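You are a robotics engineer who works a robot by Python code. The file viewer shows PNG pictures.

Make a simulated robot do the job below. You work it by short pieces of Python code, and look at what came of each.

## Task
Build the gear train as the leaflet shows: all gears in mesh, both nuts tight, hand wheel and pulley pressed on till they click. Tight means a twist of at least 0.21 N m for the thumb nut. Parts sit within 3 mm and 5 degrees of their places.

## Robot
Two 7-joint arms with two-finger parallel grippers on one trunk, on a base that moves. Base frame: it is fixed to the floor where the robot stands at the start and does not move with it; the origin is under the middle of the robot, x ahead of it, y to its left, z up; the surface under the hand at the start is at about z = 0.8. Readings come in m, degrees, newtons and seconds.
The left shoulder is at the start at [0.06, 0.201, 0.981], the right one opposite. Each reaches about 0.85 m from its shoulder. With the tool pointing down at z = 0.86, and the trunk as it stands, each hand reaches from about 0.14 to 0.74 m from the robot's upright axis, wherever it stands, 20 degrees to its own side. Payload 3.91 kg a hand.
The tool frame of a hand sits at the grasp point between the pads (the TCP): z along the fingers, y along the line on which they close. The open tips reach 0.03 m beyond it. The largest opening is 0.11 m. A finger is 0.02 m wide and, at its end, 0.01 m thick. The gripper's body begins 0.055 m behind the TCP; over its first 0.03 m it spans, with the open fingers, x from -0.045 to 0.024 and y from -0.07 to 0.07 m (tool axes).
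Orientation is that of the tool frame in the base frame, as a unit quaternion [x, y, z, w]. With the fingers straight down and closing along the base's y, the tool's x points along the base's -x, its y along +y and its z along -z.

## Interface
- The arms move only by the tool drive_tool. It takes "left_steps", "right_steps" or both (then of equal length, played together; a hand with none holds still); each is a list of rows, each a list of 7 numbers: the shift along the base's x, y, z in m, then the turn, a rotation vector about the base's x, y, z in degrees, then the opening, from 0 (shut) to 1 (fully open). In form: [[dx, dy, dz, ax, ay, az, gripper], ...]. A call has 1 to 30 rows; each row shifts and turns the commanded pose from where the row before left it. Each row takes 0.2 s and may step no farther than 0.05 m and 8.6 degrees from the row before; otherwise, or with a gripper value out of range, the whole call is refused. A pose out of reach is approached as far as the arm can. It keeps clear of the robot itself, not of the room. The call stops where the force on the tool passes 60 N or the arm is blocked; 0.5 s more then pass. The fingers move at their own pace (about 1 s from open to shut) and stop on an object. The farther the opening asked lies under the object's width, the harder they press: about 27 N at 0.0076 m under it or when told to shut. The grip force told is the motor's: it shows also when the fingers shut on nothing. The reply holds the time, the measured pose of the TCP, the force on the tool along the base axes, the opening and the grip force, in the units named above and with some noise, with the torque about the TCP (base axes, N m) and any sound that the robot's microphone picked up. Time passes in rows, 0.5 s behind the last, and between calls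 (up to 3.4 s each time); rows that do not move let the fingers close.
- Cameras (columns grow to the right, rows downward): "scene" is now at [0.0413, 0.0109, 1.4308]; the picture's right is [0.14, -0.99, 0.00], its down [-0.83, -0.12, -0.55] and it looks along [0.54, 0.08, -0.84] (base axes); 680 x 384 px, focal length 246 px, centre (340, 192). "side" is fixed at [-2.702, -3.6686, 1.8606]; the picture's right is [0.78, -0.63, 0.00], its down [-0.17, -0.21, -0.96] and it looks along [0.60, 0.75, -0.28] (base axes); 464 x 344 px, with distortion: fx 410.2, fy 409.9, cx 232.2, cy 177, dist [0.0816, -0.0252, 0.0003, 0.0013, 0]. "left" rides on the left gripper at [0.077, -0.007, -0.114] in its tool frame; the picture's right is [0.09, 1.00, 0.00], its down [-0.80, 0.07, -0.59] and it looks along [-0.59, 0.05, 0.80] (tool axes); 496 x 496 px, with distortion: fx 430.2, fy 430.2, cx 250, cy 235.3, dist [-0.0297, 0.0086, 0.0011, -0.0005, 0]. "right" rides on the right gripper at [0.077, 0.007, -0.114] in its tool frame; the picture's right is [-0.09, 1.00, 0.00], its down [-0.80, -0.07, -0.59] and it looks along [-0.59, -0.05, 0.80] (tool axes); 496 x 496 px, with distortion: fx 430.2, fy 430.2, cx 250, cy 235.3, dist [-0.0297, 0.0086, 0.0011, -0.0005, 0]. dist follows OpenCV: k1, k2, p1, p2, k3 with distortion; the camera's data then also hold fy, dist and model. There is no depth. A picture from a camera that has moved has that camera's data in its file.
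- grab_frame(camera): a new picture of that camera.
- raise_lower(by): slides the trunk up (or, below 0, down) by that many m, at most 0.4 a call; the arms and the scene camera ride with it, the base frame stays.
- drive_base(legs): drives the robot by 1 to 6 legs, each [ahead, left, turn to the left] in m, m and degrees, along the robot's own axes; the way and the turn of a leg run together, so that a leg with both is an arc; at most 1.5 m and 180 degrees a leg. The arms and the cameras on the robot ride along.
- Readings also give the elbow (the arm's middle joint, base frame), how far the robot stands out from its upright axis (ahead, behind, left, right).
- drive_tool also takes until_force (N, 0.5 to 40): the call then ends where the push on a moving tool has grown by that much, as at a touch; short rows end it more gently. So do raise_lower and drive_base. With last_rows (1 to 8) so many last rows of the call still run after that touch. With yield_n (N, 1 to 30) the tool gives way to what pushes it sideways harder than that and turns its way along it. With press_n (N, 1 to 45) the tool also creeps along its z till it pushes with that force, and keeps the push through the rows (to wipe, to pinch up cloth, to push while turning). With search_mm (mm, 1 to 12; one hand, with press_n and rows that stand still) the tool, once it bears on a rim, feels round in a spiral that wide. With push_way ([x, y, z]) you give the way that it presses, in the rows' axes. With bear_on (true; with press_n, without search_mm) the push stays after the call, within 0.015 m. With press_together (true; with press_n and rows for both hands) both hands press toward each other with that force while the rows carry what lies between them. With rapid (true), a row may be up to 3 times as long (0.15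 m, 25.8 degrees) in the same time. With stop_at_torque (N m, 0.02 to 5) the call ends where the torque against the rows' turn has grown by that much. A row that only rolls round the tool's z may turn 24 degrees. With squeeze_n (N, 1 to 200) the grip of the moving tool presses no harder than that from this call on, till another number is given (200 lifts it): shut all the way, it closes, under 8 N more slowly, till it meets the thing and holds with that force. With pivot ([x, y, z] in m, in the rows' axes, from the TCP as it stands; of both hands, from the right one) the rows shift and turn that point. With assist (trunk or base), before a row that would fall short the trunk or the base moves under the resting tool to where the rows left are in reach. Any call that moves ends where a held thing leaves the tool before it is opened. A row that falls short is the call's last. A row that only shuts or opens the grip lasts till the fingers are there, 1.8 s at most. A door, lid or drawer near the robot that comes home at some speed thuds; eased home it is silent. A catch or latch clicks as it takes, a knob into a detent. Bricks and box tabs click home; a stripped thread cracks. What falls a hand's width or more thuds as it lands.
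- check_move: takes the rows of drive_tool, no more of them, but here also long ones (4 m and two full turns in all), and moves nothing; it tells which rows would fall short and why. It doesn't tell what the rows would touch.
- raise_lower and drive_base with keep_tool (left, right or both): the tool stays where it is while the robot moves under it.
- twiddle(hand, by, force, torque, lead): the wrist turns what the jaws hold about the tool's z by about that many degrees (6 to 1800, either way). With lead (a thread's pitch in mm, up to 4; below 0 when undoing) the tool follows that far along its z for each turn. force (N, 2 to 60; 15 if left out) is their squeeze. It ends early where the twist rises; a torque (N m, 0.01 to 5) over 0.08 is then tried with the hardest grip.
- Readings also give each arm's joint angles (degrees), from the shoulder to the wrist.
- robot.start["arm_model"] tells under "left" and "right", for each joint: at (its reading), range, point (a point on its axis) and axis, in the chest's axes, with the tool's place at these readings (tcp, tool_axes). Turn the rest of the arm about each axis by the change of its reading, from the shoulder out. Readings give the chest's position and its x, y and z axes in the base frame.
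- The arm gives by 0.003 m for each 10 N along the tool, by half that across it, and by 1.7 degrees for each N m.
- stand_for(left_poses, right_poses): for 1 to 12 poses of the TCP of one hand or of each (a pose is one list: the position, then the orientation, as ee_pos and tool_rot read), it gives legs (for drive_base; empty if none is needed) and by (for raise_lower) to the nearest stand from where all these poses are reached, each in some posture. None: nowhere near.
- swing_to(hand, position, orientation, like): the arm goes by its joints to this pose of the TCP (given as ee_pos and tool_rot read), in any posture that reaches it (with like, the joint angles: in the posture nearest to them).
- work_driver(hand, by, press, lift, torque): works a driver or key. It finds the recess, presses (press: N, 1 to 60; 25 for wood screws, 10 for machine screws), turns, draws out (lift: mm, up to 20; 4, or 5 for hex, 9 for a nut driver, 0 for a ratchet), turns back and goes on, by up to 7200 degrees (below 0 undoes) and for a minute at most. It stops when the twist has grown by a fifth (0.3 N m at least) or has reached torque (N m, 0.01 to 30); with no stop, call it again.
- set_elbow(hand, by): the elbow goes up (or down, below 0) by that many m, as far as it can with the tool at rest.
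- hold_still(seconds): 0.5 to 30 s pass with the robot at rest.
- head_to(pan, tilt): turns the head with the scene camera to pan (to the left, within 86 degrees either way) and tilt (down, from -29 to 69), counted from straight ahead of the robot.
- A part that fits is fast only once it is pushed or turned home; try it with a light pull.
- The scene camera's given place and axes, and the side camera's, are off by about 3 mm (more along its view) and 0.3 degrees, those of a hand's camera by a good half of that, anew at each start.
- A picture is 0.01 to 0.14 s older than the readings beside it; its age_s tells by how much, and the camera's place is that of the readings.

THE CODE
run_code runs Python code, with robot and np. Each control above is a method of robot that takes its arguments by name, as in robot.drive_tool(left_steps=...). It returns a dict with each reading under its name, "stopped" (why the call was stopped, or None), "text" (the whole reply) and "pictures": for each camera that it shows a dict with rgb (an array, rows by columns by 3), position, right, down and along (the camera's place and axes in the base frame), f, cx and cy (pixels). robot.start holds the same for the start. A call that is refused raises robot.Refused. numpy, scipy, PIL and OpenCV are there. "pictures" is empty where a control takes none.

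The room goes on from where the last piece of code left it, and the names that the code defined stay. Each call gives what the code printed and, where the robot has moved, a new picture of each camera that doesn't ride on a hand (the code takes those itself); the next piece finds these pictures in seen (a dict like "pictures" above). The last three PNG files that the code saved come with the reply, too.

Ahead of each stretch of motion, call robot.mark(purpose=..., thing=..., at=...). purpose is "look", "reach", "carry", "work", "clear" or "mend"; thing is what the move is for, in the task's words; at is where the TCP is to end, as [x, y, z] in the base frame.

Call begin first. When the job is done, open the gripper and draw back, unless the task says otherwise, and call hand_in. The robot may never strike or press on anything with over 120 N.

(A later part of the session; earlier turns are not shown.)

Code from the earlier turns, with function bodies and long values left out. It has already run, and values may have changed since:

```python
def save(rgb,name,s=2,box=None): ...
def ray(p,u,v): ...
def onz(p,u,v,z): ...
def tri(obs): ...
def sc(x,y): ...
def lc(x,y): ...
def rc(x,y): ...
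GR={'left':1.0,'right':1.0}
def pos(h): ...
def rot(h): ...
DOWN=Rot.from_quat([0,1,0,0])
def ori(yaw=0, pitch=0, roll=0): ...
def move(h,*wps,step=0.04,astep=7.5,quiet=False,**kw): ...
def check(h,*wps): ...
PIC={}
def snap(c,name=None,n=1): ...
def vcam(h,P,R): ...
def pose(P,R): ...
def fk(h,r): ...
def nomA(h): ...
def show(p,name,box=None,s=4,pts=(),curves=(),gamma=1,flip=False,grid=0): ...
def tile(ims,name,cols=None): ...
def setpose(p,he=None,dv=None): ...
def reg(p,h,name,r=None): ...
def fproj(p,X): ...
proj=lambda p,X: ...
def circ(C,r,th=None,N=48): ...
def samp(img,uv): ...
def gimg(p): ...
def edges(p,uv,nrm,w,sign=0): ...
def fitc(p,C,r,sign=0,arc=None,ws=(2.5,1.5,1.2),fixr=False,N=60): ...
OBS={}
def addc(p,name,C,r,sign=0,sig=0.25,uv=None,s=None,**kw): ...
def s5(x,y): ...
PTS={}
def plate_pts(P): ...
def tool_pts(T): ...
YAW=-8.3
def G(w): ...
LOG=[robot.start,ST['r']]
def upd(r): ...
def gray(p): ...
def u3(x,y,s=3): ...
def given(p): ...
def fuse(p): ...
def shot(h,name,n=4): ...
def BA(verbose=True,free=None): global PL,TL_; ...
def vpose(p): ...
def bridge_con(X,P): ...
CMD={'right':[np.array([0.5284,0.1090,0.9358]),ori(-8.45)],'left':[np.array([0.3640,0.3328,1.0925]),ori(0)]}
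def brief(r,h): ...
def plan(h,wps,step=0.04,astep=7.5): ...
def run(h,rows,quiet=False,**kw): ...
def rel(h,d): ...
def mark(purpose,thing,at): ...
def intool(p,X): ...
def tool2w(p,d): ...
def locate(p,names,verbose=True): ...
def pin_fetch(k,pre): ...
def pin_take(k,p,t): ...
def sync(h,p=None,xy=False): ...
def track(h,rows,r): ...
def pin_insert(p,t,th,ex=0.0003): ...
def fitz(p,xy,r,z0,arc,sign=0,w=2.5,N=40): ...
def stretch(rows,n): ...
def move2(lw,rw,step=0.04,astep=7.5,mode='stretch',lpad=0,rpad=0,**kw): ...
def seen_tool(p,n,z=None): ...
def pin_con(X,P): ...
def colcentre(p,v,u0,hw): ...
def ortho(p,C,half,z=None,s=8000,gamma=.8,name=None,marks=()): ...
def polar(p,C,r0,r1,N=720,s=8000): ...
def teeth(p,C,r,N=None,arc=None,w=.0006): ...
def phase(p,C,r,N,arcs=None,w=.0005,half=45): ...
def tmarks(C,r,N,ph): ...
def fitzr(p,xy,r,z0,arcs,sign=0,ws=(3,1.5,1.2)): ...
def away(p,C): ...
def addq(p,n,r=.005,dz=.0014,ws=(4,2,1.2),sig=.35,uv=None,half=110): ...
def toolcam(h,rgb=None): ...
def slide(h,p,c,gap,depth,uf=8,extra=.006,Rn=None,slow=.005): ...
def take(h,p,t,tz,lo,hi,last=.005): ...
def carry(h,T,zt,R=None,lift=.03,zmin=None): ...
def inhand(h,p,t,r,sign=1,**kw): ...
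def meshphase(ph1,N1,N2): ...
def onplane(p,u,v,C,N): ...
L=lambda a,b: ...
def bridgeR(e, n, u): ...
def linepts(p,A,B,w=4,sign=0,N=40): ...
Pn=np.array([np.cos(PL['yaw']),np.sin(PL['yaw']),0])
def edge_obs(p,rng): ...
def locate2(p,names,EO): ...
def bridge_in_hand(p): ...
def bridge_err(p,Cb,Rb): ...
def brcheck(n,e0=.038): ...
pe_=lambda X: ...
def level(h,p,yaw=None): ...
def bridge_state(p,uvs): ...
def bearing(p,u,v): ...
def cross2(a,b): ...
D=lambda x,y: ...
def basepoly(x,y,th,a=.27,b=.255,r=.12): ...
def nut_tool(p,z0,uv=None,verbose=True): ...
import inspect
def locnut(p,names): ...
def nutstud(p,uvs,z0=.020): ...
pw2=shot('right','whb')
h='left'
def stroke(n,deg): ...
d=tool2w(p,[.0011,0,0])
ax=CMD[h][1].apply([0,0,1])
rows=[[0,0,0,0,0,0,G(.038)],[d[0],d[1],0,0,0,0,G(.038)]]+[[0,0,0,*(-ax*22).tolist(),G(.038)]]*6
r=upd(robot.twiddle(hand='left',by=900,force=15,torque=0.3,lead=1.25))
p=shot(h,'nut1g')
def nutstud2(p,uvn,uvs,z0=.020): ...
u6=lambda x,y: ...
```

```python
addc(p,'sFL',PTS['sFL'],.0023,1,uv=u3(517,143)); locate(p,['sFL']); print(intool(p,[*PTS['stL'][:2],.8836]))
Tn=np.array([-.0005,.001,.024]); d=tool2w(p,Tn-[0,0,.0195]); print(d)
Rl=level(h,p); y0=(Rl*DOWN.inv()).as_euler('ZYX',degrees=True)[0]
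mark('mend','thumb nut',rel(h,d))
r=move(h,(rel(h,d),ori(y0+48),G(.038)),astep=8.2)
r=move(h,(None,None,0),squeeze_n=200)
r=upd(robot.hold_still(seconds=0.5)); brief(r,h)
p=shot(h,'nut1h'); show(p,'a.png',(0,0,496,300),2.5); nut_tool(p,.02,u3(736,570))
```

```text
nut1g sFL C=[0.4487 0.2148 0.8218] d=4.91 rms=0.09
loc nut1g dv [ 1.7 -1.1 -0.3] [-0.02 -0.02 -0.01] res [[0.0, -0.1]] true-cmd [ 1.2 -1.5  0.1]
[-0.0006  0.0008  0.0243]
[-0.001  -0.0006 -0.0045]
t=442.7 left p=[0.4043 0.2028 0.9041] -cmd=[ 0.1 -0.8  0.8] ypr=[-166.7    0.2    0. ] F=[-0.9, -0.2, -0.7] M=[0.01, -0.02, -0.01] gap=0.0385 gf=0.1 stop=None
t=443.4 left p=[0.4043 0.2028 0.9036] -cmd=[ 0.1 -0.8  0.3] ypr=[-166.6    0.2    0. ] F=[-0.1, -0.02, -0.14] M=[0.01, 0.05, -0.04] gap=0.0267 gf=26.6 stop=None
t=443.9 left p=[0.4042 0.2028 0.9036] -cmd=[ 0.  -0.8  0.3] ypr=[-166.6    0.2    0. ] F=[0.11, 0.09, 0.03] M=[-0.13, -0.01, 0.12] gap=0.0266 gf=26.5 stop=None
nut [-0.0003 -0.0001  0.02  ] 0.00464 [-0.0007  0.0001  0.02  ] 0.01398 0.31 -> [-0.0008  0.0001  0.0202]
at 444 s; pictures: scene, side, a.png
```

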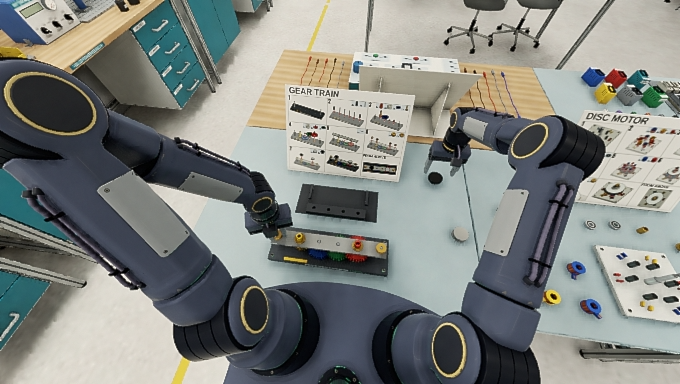

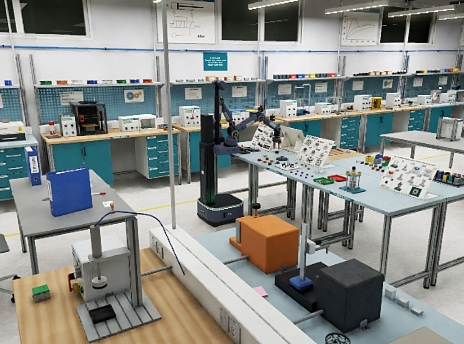

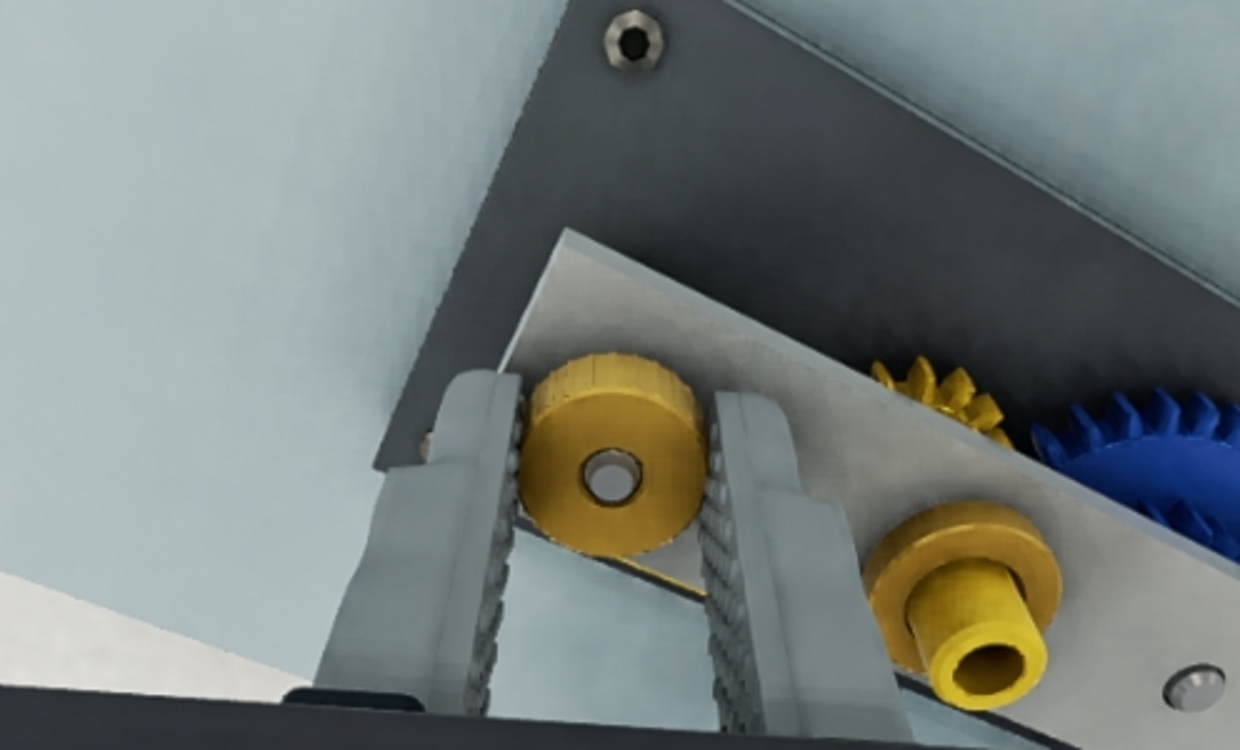

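```python
mark('work','thumb nut',CMD[h][0])
ax=CMD[h][1].apply([0,0,1]); yA=(rot(h)*DOWN.inv()).as_euler('ZYX',degrees=True)[0]
rows=[[0.,0.,0.,*(ax*2.5).tolist(),0.]]*20
r=upd(robot.drive_tool(left_steps=rows,stop_at_torque=0.3)); CMD[h]=[CMD[h][0],rot(h)]; brief(r,h); print(r['left_joint angles'],'turned',yA-(rot(h)*DOWN.inv()).as_euler('ZYX',degrees=True)[0])
p=shot(h,'nut1i'); tile([show(PIC[k],None,(195,130,295,230),7,gamma=.8) for k in ['nut1h','nut1i']],'a.png')
```

```text
t=449.5 left p=[0.4041 0.203  0.904 ] -cmd=[-0.1 -0.6  0.7] ypr=[143.5   0.1   0.1] F=[-1.4, -2.6, 0.9] M=[0.0, -0.01, 0.14] gap=0.0272 gf=26.9 stop=None
[24.6, 24.3, 21.2, 137.4, -61.0, 32.8, -157.4] turned -310.0888961231936
at 449 s; pictures: scene, side, a.png
```

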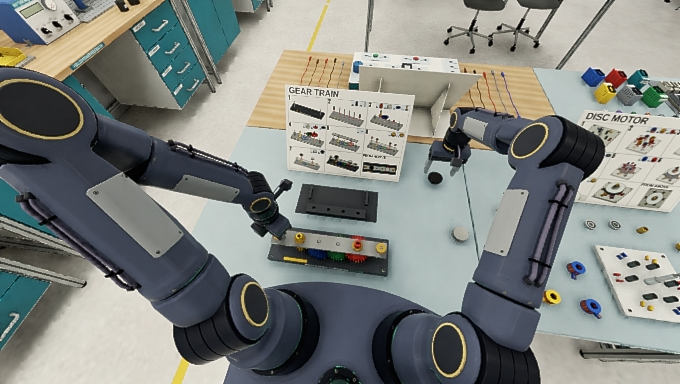

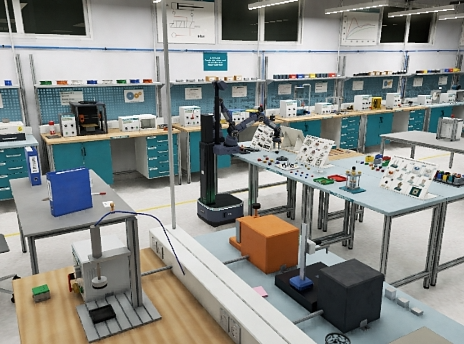

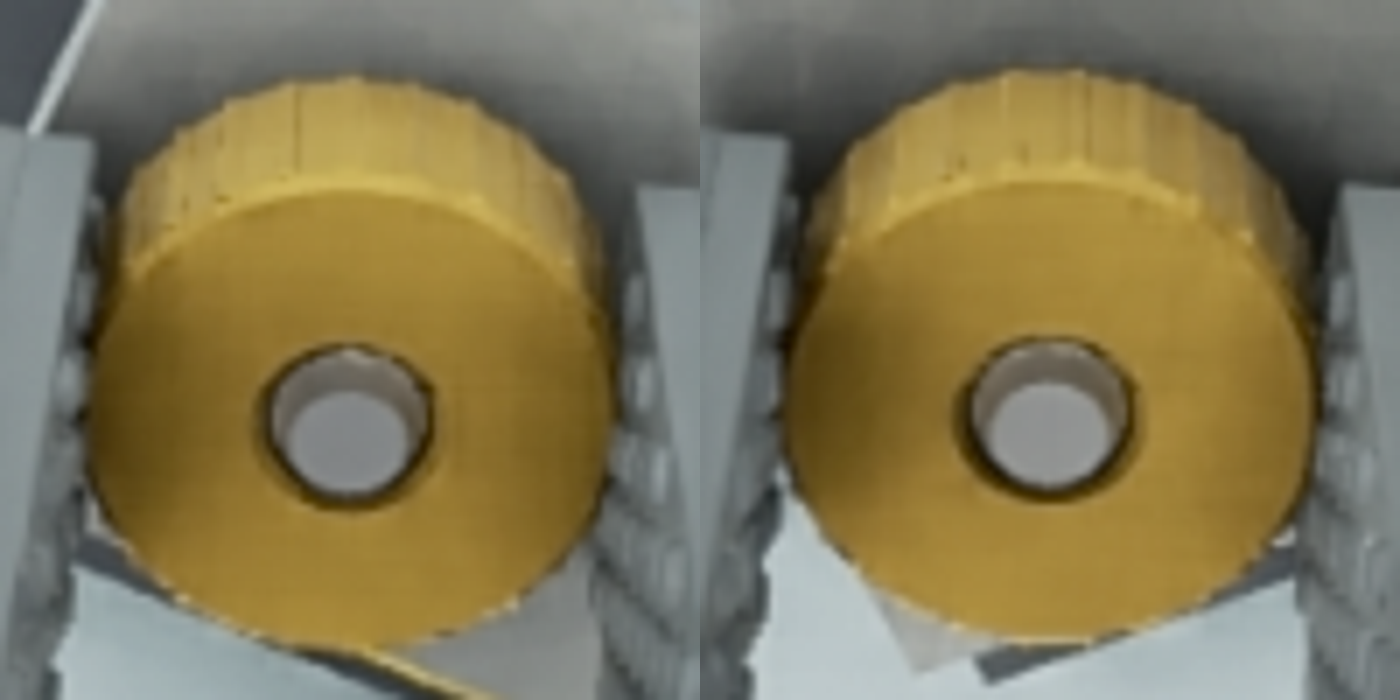

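```python
g=robot.grab_frame(camera='left'); print([k for k in g.keys()])
def msample(h,n=12):
    M=[];F=[]
    for i in range(n):
        g=robot.grab_frame(camera='side')
        if h+'_moment' not in g: g=robot.hold_still(seconds=0.5)
        M.append(g[h+'_moment']); F.append(g[h+'_force'])
    M=np.array(M); print('Mz',M[:,2],'mean',M.mean(0).round(3),'sd',M.std(0).round(3),'F',np.mean(F,0).round(2),'t',g['time']); return M
if 'left_moment' in g: msample('left'); msample('right')
print([ (l['time'],l['left_moment'][2]) for l in LOG[-40:] if 'left_moment' in l])
```

```text
['stopped', 'text', 'taken', 'pictures']
[(147.4, -0.01), (148.7, 0.01), (150.2, -0.04), (152.8, 0.03), (153.7, 0.02), (158.3, -0.03), (159.5, -0.01), (164.3, 0.01), (167.4, 0.0), (169.8, -0.03), (170.5, 0.01), (173.9, 0.01), (174.9, -0.01), (176.4, -0.01), (179.4, 0.0), (183.2, -0.02), (183.9, -0.02), (185.9, 0.01), (187.6, -0.03), (192.8, 0.0), (193.8, -0.03), (195.0, 0.0), (200.5, 0.06), (202.7, 0.02), (206.2, 0.06), (260.2, -0.01), (296.8, 0.0), (302.6, 0.0), (303.5, -0.01), (304.4, 0.0), (309.2, -0.01), (312.0, 0.03), (314.9, 0.04), (317.3, 0.0), (376.8, 0.01), (441.0, 0.02), (442.7, -0.01), (443.4, -0.04), (443.9, 0.12), (449.5, 0.14)]
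at 449 s; pictures: none, as the robot has not moved
```

```python
M=[]
for i in range(4):
    g=upd(robot.hold_still(seconds=0.5)); M.append(g['left_moment']); print(g['time'],g['left_moment'],g['right_moment'],g['left_finger_gap'],g['left_grip_force'])
print(g['text'])
```

```text
450.0 [0.03, -0.08, 0.12] [-0.01, -0.01, -0.02] 0.0269 27.4
450.5 [0.01, -0.05, 0.11] [-0.03, -0.01, 0.01] 0.0269 26.9
451.0 [0.07, -0.08, -0.03] [-0.03, 0.01, -0.02] 0.0269 27.1
451.5 [0.04, -0.1, -0.04] [-0.03, 0.01, 0.02] 0.0269 26.6
time: 451.5
left_ee_pos: [0.4041, 0.2031, 0.904]
left_tool_rot: [0.949, -0.316, 0.002, 0.002]
left_force: [-1.6, -2.7, 2.4]
left_mean force: [-1.06, -2.69, 1.97]
left_moment: [0.04, -0.1, -0.04]
left_finger_gap: 0.0269
left_grip_force: 26.6
left_joint angles: [24.8, 24.4, 21.3, 137.4, -60.8, 32.8, -157.8]
left_elbow: [0.3149, 0.3519, 1.3673]
right_ee_pos: [0.6445, -0.3273, 0.8867]
right_tool_rot: [0.074, 0.997, 0.0, -0.001]
right_force: [-0.9, 0.3, 0.3]
right_mean force: [-0.26, 0.29, 0.11]
right_moment: [-0.03, 0.01, 0.02]
right_finger_gap: 0.0798
right_grip_force: 0.0
right_joint angles: [5.2, 58.9, -1.4, 62.5, -22.2, 58.4, 5.7]
right_elbow: [0.3748, -0.3126, 1.2578]
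trunk travel left (down, up): [-0.545, 0.045]
robot x, y, heading: [0.0732, 0.0217, -8.7]
stands out: [0.66, 0.287, 0.433, 0.35]
chest position: [0.0762, 0.0206, 1.1006]
chest axes: [[0.9887, -0.1501, -0.0021], [0.1501, 0.9887, 0.0002], [0.002, -0.0005, 1.0]]
head pan, tilt: [8.3, 56.7]
at 452 s; pictures: scene, side
```

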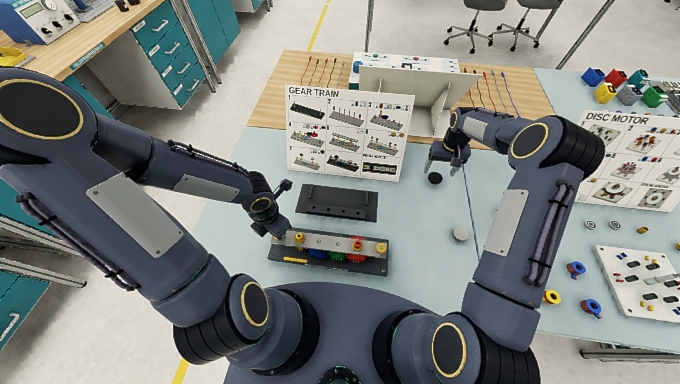

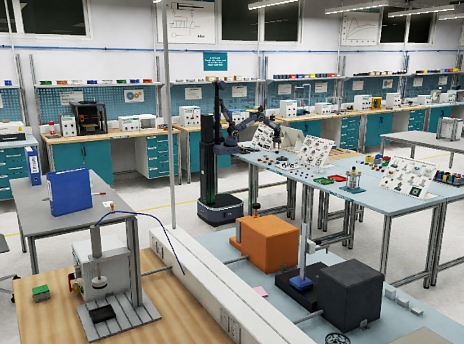

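```python
ax=rot(h).apply([0,0,1])
rows=[[0.,0.,0.,*(ax*1.5).tolist(),0.]]*20
c=robot.check_move(left_steps=rows); print(c['text'])
print(robot.start['arm_model']['left'])
```

```text
every row is in reach
{'at': [4.82, -1.47, 2.15, 90.67, -19.98, 89.83, -2.78], 'range': [[-129.0, 129.0], [-84.0, 118.0], [-147.0, 147.0], [2.0, 152.0], [-164.0, 164.0], [-115.0, 115.0], [-172.0, 172.0]], 'point': [[0.059, 0.1458, -0.1508], [0.0588, 0.2009, 0.0004], [0.0561, 0.2354, 0.0957], [0.0498, 0.3159, 0.3181], [0.1495, 0.3208, 0.3179], [0.3615, 0.331, 0.3176], [0.3616, 0.3311, 0.2476]], 'axis': [[-0.0011, 0.3424, 0.9396], [-0.0836, 0.9362, -0.3413], [0.0266, -0.3403, -0.94], [-0.0462, 0.9389, -0.3412], [-0.9988, -0.0485, 0.0017], [-0.0485, 0.9988, 0.0005], [-0.0013, -0.0005, 1.0]], 'slides': [False, False, False, False, False, False, False], 'tcp': [0.3617, 0.3312, 0.1126], 'tool_axes': [[-1.0, 0.0, -0.0013], [0.0, 1.0, 0.0005], [0.0013, 0.0005, -1.0]]}
at 452 s; pictures: scene, side
```

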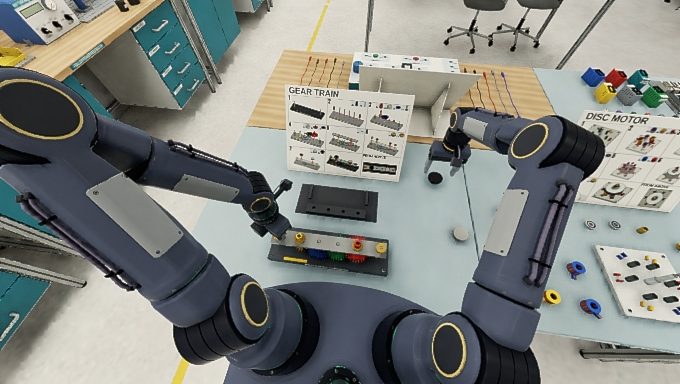

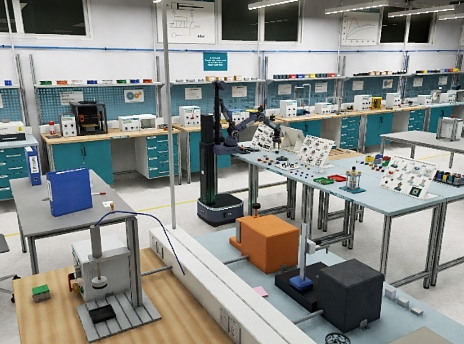

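```python
yA=(rot(h)*DOWN.inv()).as_euler('ZYX',degrees=True)[0]
rows=[[0.,0.,0.,*(ax*3).tolist(),0.]]*9
r=upd(robot.drive_tool(left_steps=rows,stop_at_torque=0.26)); CMD[h]=[CMD[h][0],rot(h)]; brief(r,h); print(r['left_joint angles'],'turned',yA-(rot(h)*DOWN.inv()).as_euler('ZYX',degrees=True)[0])
p=shot(h,'nut1j'); tile([show(PIC[k],None,(195,130,295,230),7,gamma=.8) for k in ['nut1i','nut1j']],'a.png')
```

```text
t=453.4 left p=[0.4031 0.2027 0.9042] -cmd=[-1.1 -0.9  0.9] ypr=[131.6   0.1  -0. ] F=[0.6, -0.4, -0.8] M=[-0.05, 0.07, -0.22] gap=0.0263 gf=27.4 stop=stopped in row 5 (left hand): the torque grew by the amount asked; the commanded pose is now the measured one
   > stopped in row 5 (left hand): the torque grew by the amount asked; the commanded pose is now the measured one
[26.1, 24.6, 23.1, 137.5, -61.9, 33.7, -168.1] turned 11.580428644066785
at 453 s; pictures: scene, side, a.png
```

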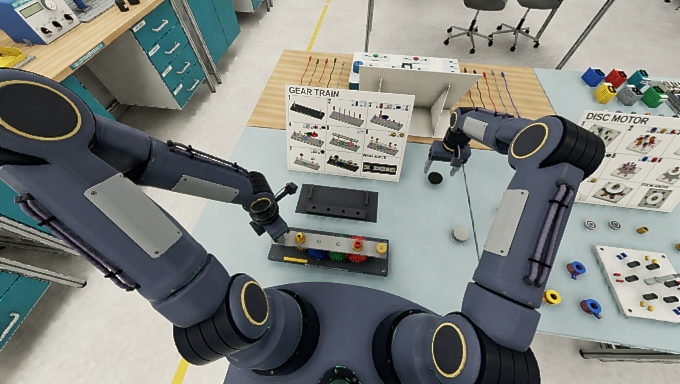

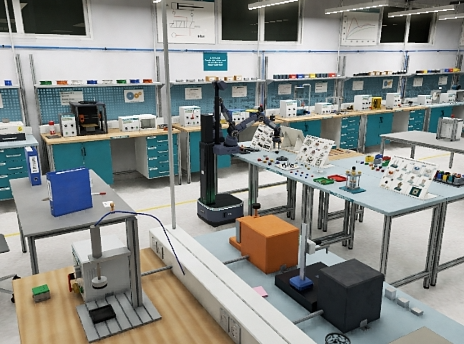

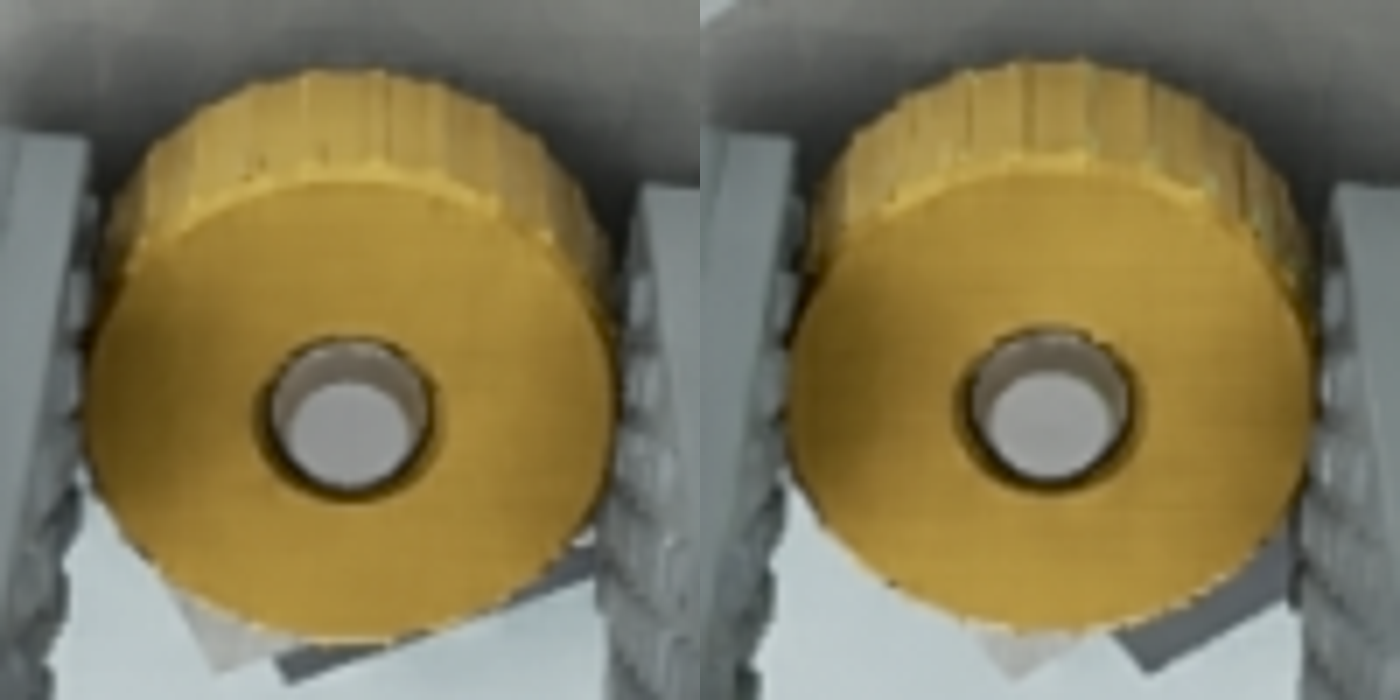

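```python
r=upd(robot.twiddle(hand='left',by=60,force=60,torque=0.26,lead=1.25)); CMD[h]=[pos(h),rot(h)]; brief(r,h); print(r['left_joint angles'])
GR[h]=G(r['left_finger_gap'])
p=shot(h,'nut1k'); show(p,'a.png',(0,0,496,300),3)
```

```text
t=472.2 left p=[0.4041 0.2018 0.9039] -cmd=[0. 0. 0.] ypr=[-168.2   -0.6   -0.1] F=[0.09, 0.0, 0.21] M=[0.01, -0.02, 0.0] gap=0.0414 gf=0.1 stop=the twist at the wrist rose to the torque asked for
   > fingers rolled: 12.0
   > strokes: 2
   > stopped: the twist at the wrist rose to the torque asked for
[17.0, 23.6, 12.9, 137.0, -55.8, 30.7, -113.3]
at 472 s; pictures: scene, side, a.png
```

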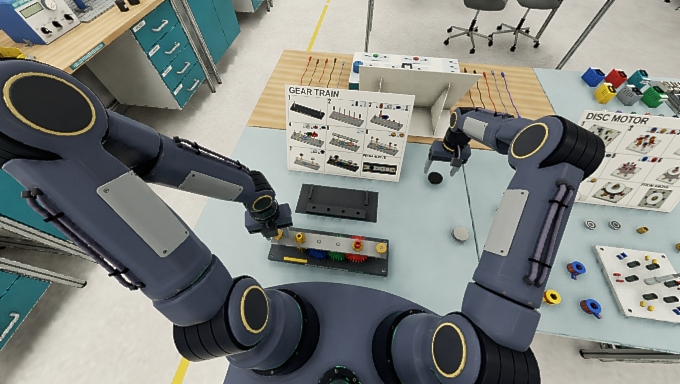

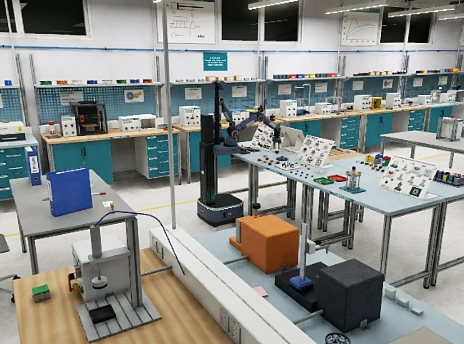

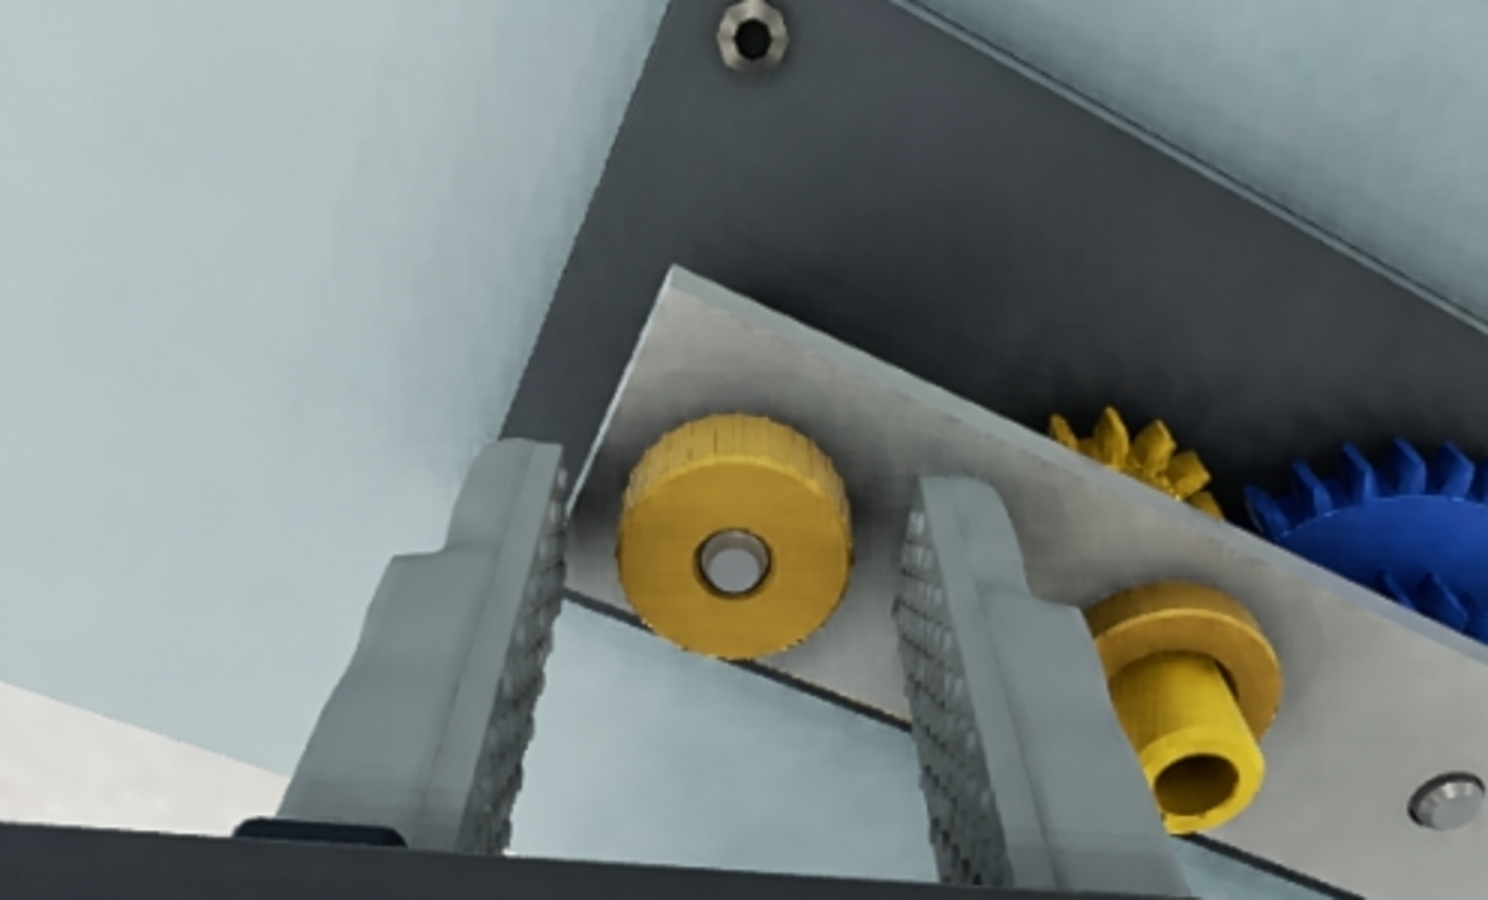

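```python
ims=[]
addc(p,'sFL',PTS['sFL'],.0023,1,uv=u3(752,39)); addq(p,'q2'); locate(p,['sFL','q2'])
for k,uv in [('nut1d',(141/2.5,440/2.5)),('nut1e',(1090/2.5,390/2.5)),('nut1g',u3(1308,398)),('nut1k',u3(1195,786))]:
    ims.append(addc(PIC[k],'ytop',PTS['ytop'],.0052,1,uv=uv))
X,e=tri([(PIC[k],*OBS[(k,'ytop')][:2]) for k in ['nut1c','nut1d','nut1e','nut1g','nut1k']]); print('ytop',X,pe_(X),pe_(PTS['h1']),e); YT=X
tile(ims,'a.png')
C,rr,e,E=fitc(pw2,onz(pw2,*u3(747,445),.825),.0257,1,arc=(-110,100),ws=(4,2,1.2)); c=proj(pw2,C)
for k,uv in [('S1',(467.8,150.6)),('S7',(434.9,177.2)),('S6',(435.0,177.4))]: print(k,tri([(pw2,*c),(PIC[k],*uv)]))
print(tri([(PIC['S1'],491.0,210.8),(PIC['S7'],460.6,233.4)]), onz(PIC['S1'],491.0,210.8,.82),onz(PIC['S7'],460.6,233.4,.82))
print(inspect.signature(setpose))
```

```text
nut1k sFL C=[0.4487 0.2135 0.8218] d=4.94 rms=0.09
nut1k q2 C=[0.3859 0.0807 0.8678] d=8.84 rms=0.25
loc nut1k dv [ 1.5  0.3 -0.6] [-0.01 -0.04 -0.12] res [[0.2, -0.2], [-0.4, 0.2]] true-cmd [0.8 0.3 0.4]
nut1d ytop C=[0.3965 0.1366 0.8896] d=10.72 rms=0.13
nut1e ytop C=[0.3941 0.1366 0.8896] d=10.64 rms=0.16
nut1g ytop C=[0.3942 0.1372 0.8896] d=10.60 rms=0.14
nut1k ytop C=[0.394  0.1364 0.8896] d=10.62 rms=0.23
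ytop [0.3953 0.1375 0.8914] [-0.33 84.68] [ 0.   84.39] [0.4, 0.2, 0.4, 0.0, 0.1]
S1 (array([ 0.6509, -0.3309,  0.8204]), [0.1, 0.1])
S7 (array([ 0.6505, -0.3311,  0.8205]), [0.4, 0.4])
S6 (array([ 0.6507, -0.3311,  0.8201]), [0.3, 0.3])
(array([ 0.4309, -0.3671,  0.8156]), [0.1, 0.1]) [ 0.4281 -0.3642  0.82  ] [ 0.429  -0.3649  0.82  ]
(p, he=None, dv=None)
at 472 s; pictures: a.png
```

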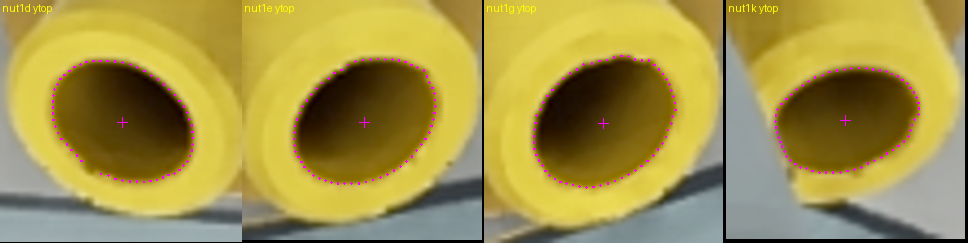

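```python
PTS['ytop']=YT
c=CMD['left'][0].copy()
mark('clear','thumb nut',[.42,.42,.98])
move('left',([c[0],c[1],.935],None,None,.016),quiet=True)
h='right'; WH=np.array([.6507,-.331,.8204]); sync(h,pw2,True); Rn=level(h,pw2)
t=intool(pw2,WH); d=tool2w(pw2,t-[0,0,.0166]); print(t,d)
mark('reach','hand wheel',rel(h,d))
lw=[([c[0],c[1]+.02,.965],ori(-160),None),([.42,.40,.98],ori(-100),None,.03)]
rw=[(rel(h,[d[0],d[1],-.014]),Rn,G(.072),.007),(rel(h,d+[0,0,.005]),None,None,.008),(rel(h,d),None,None,.003)]
r=move2(lw,rw,astep=8.2)
r=move(h,(None,None,0))
p=shot(h,'whc'); show(p,'a.png',(0,0,496,300),3,gamma=.6)
```

```text
[-0.0069 -0.0015  0.0655] [ 0.0065 -0.0025 -0.0489]
t=475.8 left p=[0.4209 0.4023 0.9817] -cmd=[0.9 2.3 1.7] ypr=[-100.1   -0.    -0.2] F=[0.0, 0.2, 0.5] M=[0.0, 0.0, -0.01] gap=0.0414 gf=0.1 stop=None
t=475.8 right p=[ 0.6517 -0.3294  0.8383] -cmd=[1.  1.6 1.3] ypr=[-8.5  0.1 -0. ] F=[-0.7, -0.1, 0.5] M=[0.01, 0.02, 0.02] gap=0.0715 gf=0.0 stop=None
t=477.2 right p=[ 0.6515 -0.329   0.8384] -cmd=[0.8 2.  1.4] ypr=[-8.6 -0.1  0. ] F=[0.12, -0.14, 0.7] M=[-0.01, 0.04, 0.06] gap=0.0503 gf=27.1 stop=None
at 477 s; pictures: scene, side, a.png
```

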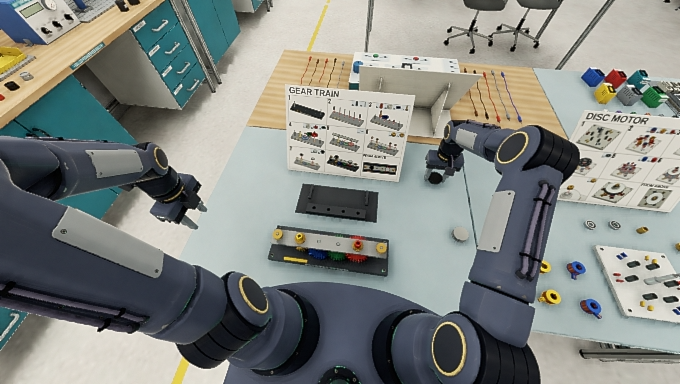

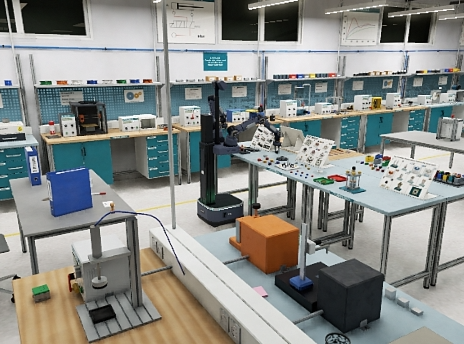

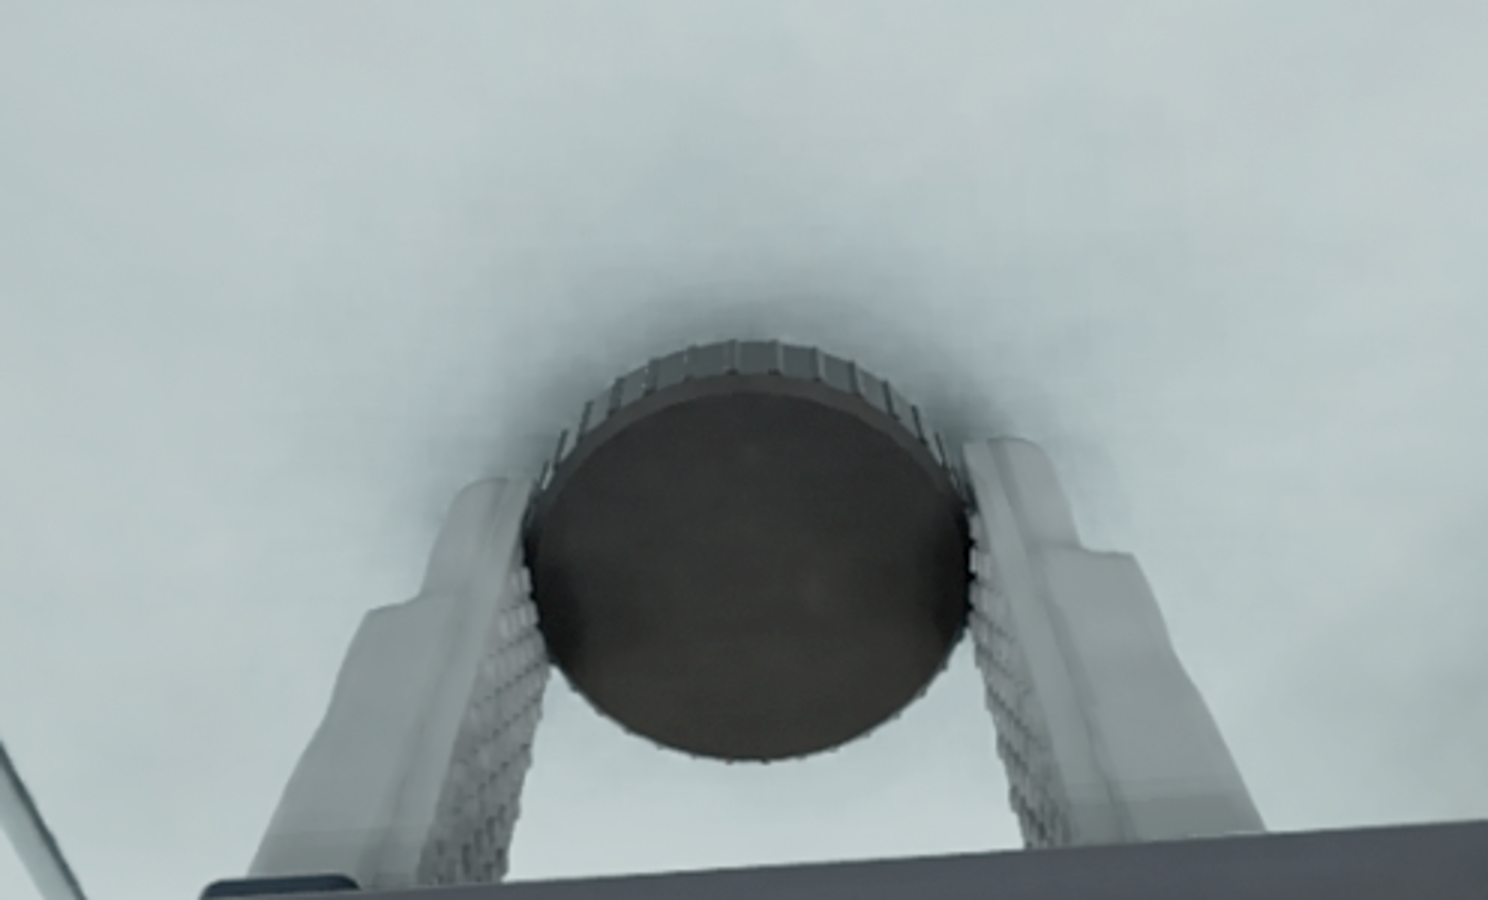

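```python
def rim_tool(p,z0,uv,r,arcs,sign=0,ws=(4,2,1.2)):
    q=toolcam(p['hand'],p['rgb']); C,rr,e,E=fitc(q,onz(q,*uv,z0),r,sign,arc=arcs,ws=ws); print('rim',C.round(5),'d',round(rr*2000,2),'rms',round(e,2)); return C,rr,E,q
for z in (.016,.018,.020):
    C,rr,E,q=rim_tool(p,z,u3(748,585),.026,[(115,245),(-40,40)])
    Cb,rb,Eb,qb=rim_tool(pw2,z+(vpose(pw2)[0][2]-vpose(p)[0][2]),u3(747,458),.026,[(100,260),(-40,40)])
    print('   world',vpose(p)[0]+tool2w(p,C),vpose(pw2)[0]+tool2w(pw2,Cb))
show(q,'a.png',(160,100,340,270),6,[proj(q,C)],[E],gamma=.5)
show(qb,'b.png',(180,80,320,210),6,[proj(qb,Cb)],[Eb],gamma=.5)
print(vpose(p)[0])
```

```text
rim [-0.0002 -0.0003  0.016 ] d 52.64 rms 0.16
rim [-0.0066 -0.0014  0.0645] d 52.38 rms 0.21
   world [ 0.6512 -0.3302  0.8214] [ 0.6505 -0.3309  0.8214]
rim [-0.0014 -0.0004  0.018 ] d 53.45 rms 0.16
rim [-0.0076 -0.0015  0.0665] d 52.97 rms 0.21
   world [ 0.6523 -0.3305  0.8194] [ 0.6514 -0.3311  0.8194]
rim [-0.0026 -0.0005  0.02  ] d 54.25 rms 0.16
rim [-0.0086 -0.0016  0.0685] d 53.56 rms 0.21
   world [ 0.6535 -0.3308  0.8174] [ 0.6524 -0.3313  0.8174]
[ 0.651  -0.3299  0.8374]
at 477 s; pictures: a.png, b.png
```

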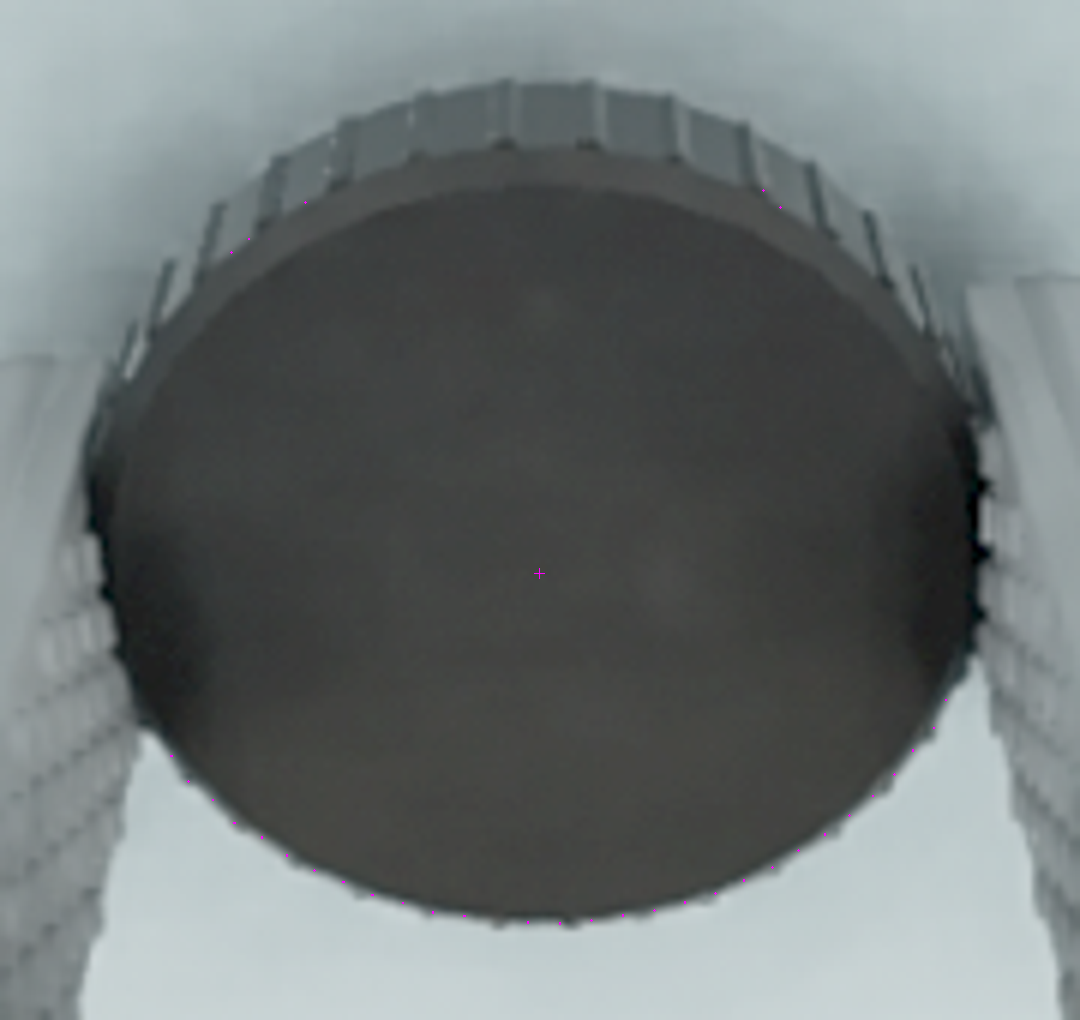

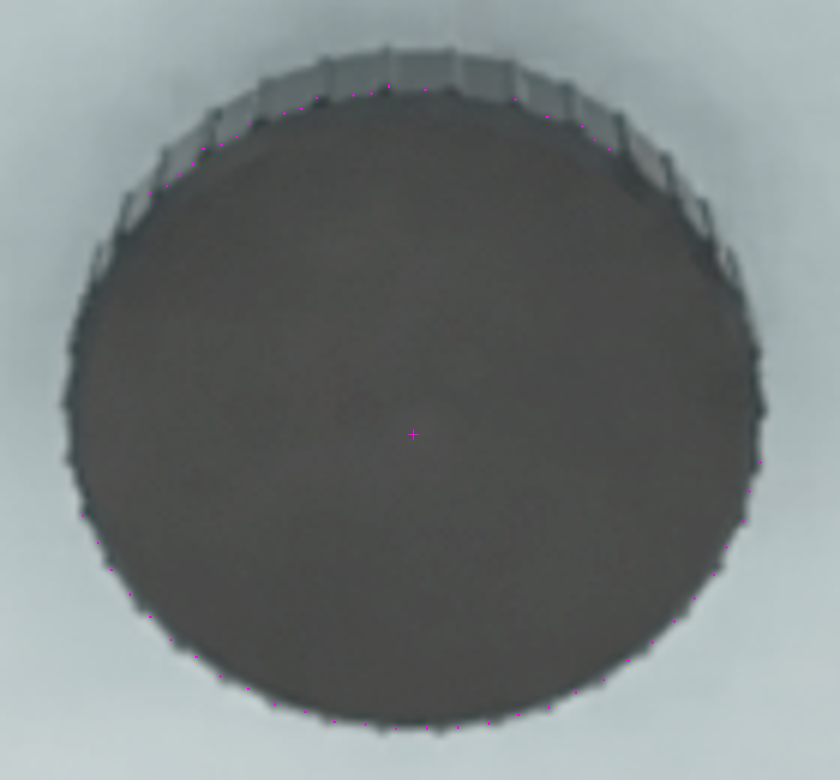

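```python
h='right'; sync(h,p,True); c=CMD[h][0].copy()
tgt=np.array([*(PTS['ytop']+.001*Pn)[:2],.937])
mark('carry','hand wheel',tgt)
w=[(rel(h,[0,0,.012]),None,None),([c[0]-.008,c[1],.885],None,None,.03),([.595,-.305,.94],None,None,.035),([tgt[0]+.012,tgt[1]-.025,.96],ori(YAW),None),([tgt[0],tgt[1],.949],None,None),(tgt,None,None,.006)]
check(h,*w)
r=move(h,*w); print(r['right_joint angles'])
p=shot(h,'whd'); show(p,'a.png',(0,0,496,320),3,pts=[proj(p,PTS[k]) for k in ['sNL','sFL','stL','q2','q3','k1','k2']],gamma=.7)
```

```text
every row is in reach
t=482.0 right p=[0.3947 0.1381 0.9382] -cmd=[-1.6  0.7  1.2] ypr=[-8.  -0.1  0.2] F=[0.1, 1.1, 0.3] M=[0.0, 0.02, -0.04] gap=0.0503 gf=27.1 stop=None
[-54.4, 55.8, 2.7, 95.9, -18.4, 46.5, 70.6]
at 482 s; pictures: scene, side, a.png
```

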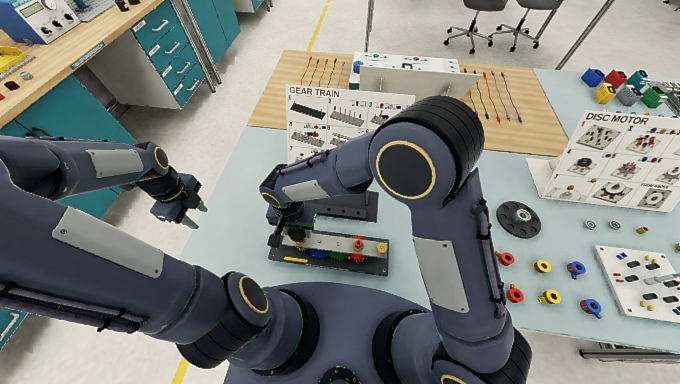

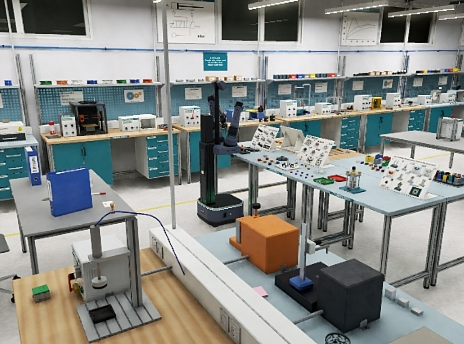

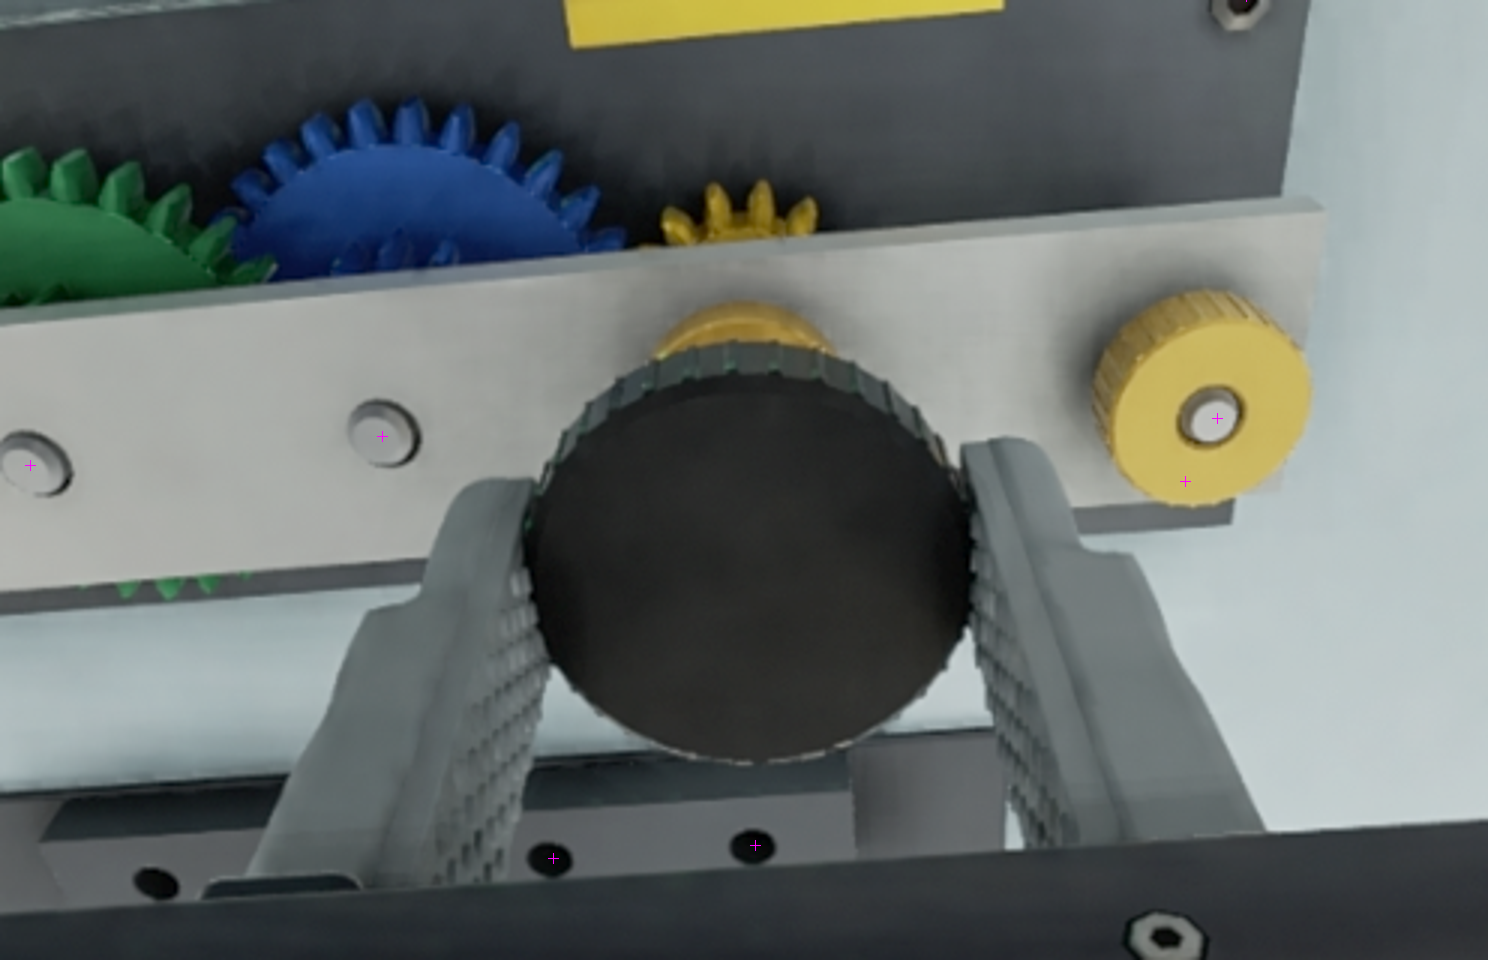

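```python
ims=[addq(p,'q2'),addq(p,'q3'),addc(p,'stL',PTS['stL'],.003,-1,uv=u3(1213,419),ws=(1.5,1.2))]
for k in ['k1','k2','k4']: ims.append(addc(p,k,PTS[k],.0055,1))
tile(ims,'a.png')
locate(p,['q2','q3','stL','k1','k2','k4'])
Y=intool(p,PTS['ytop']); print('shaft',Y,vpose(p)[0],(vpose(p)[1]*DOWN.inv()).as_euler('ZYX',degrees=True))
C,rr,E,q=rim_tool(p,.014,u3(748,585),.0259,[(115,245),(-40,40)])
C0,rr,E,q=rim_tool(PIC['whc'],.014,u3(748,585),.0259,[(115,245),(-40,40)])
```

```text
whd q2 C=[0.388  0.0814 0.8678] d=8.43 rms=0.11
whd q3 C=[0.3796 0.0257 0.8676] d=9.28 rms=0.28
whd stL C=[0.4055 0.2016 0.885 ] d=6.07 rms=0.19
whd k1 C=[0.5277 0.1075 0.8197] d=10.84 rms=0.07
whd k2 C=[0.5204 0.058  0.8196] d=10.83 rms=0.07
whd k4 C=[ 0.5057 -0.0409  0.8196] d=10.74 rms=0.07
loc whd dv [-0.5  0.4  0.2] [0.11 0.   0.05] res [[-0.4, -0.5], [-0.2, -0.3], [-0.0, 0.3], [0.1, -0.1], [0.5, 0.1], [0.1, 0.1]] true-cmd [-1.9  0.9  1.4]
shaft [-0.0009 -0.0008  0.047 ] [0.3944 0.1383 0.9384] [-8.0551 -0.0732  0.3034]
rim [ 0.0011 -0.0002  0.014 ] d 51.58 rms 0.28
rim [ 0.001  -0.0002  0.014 ] d 51.83 rms 0.16
at 482 s; pictures: a.png
```

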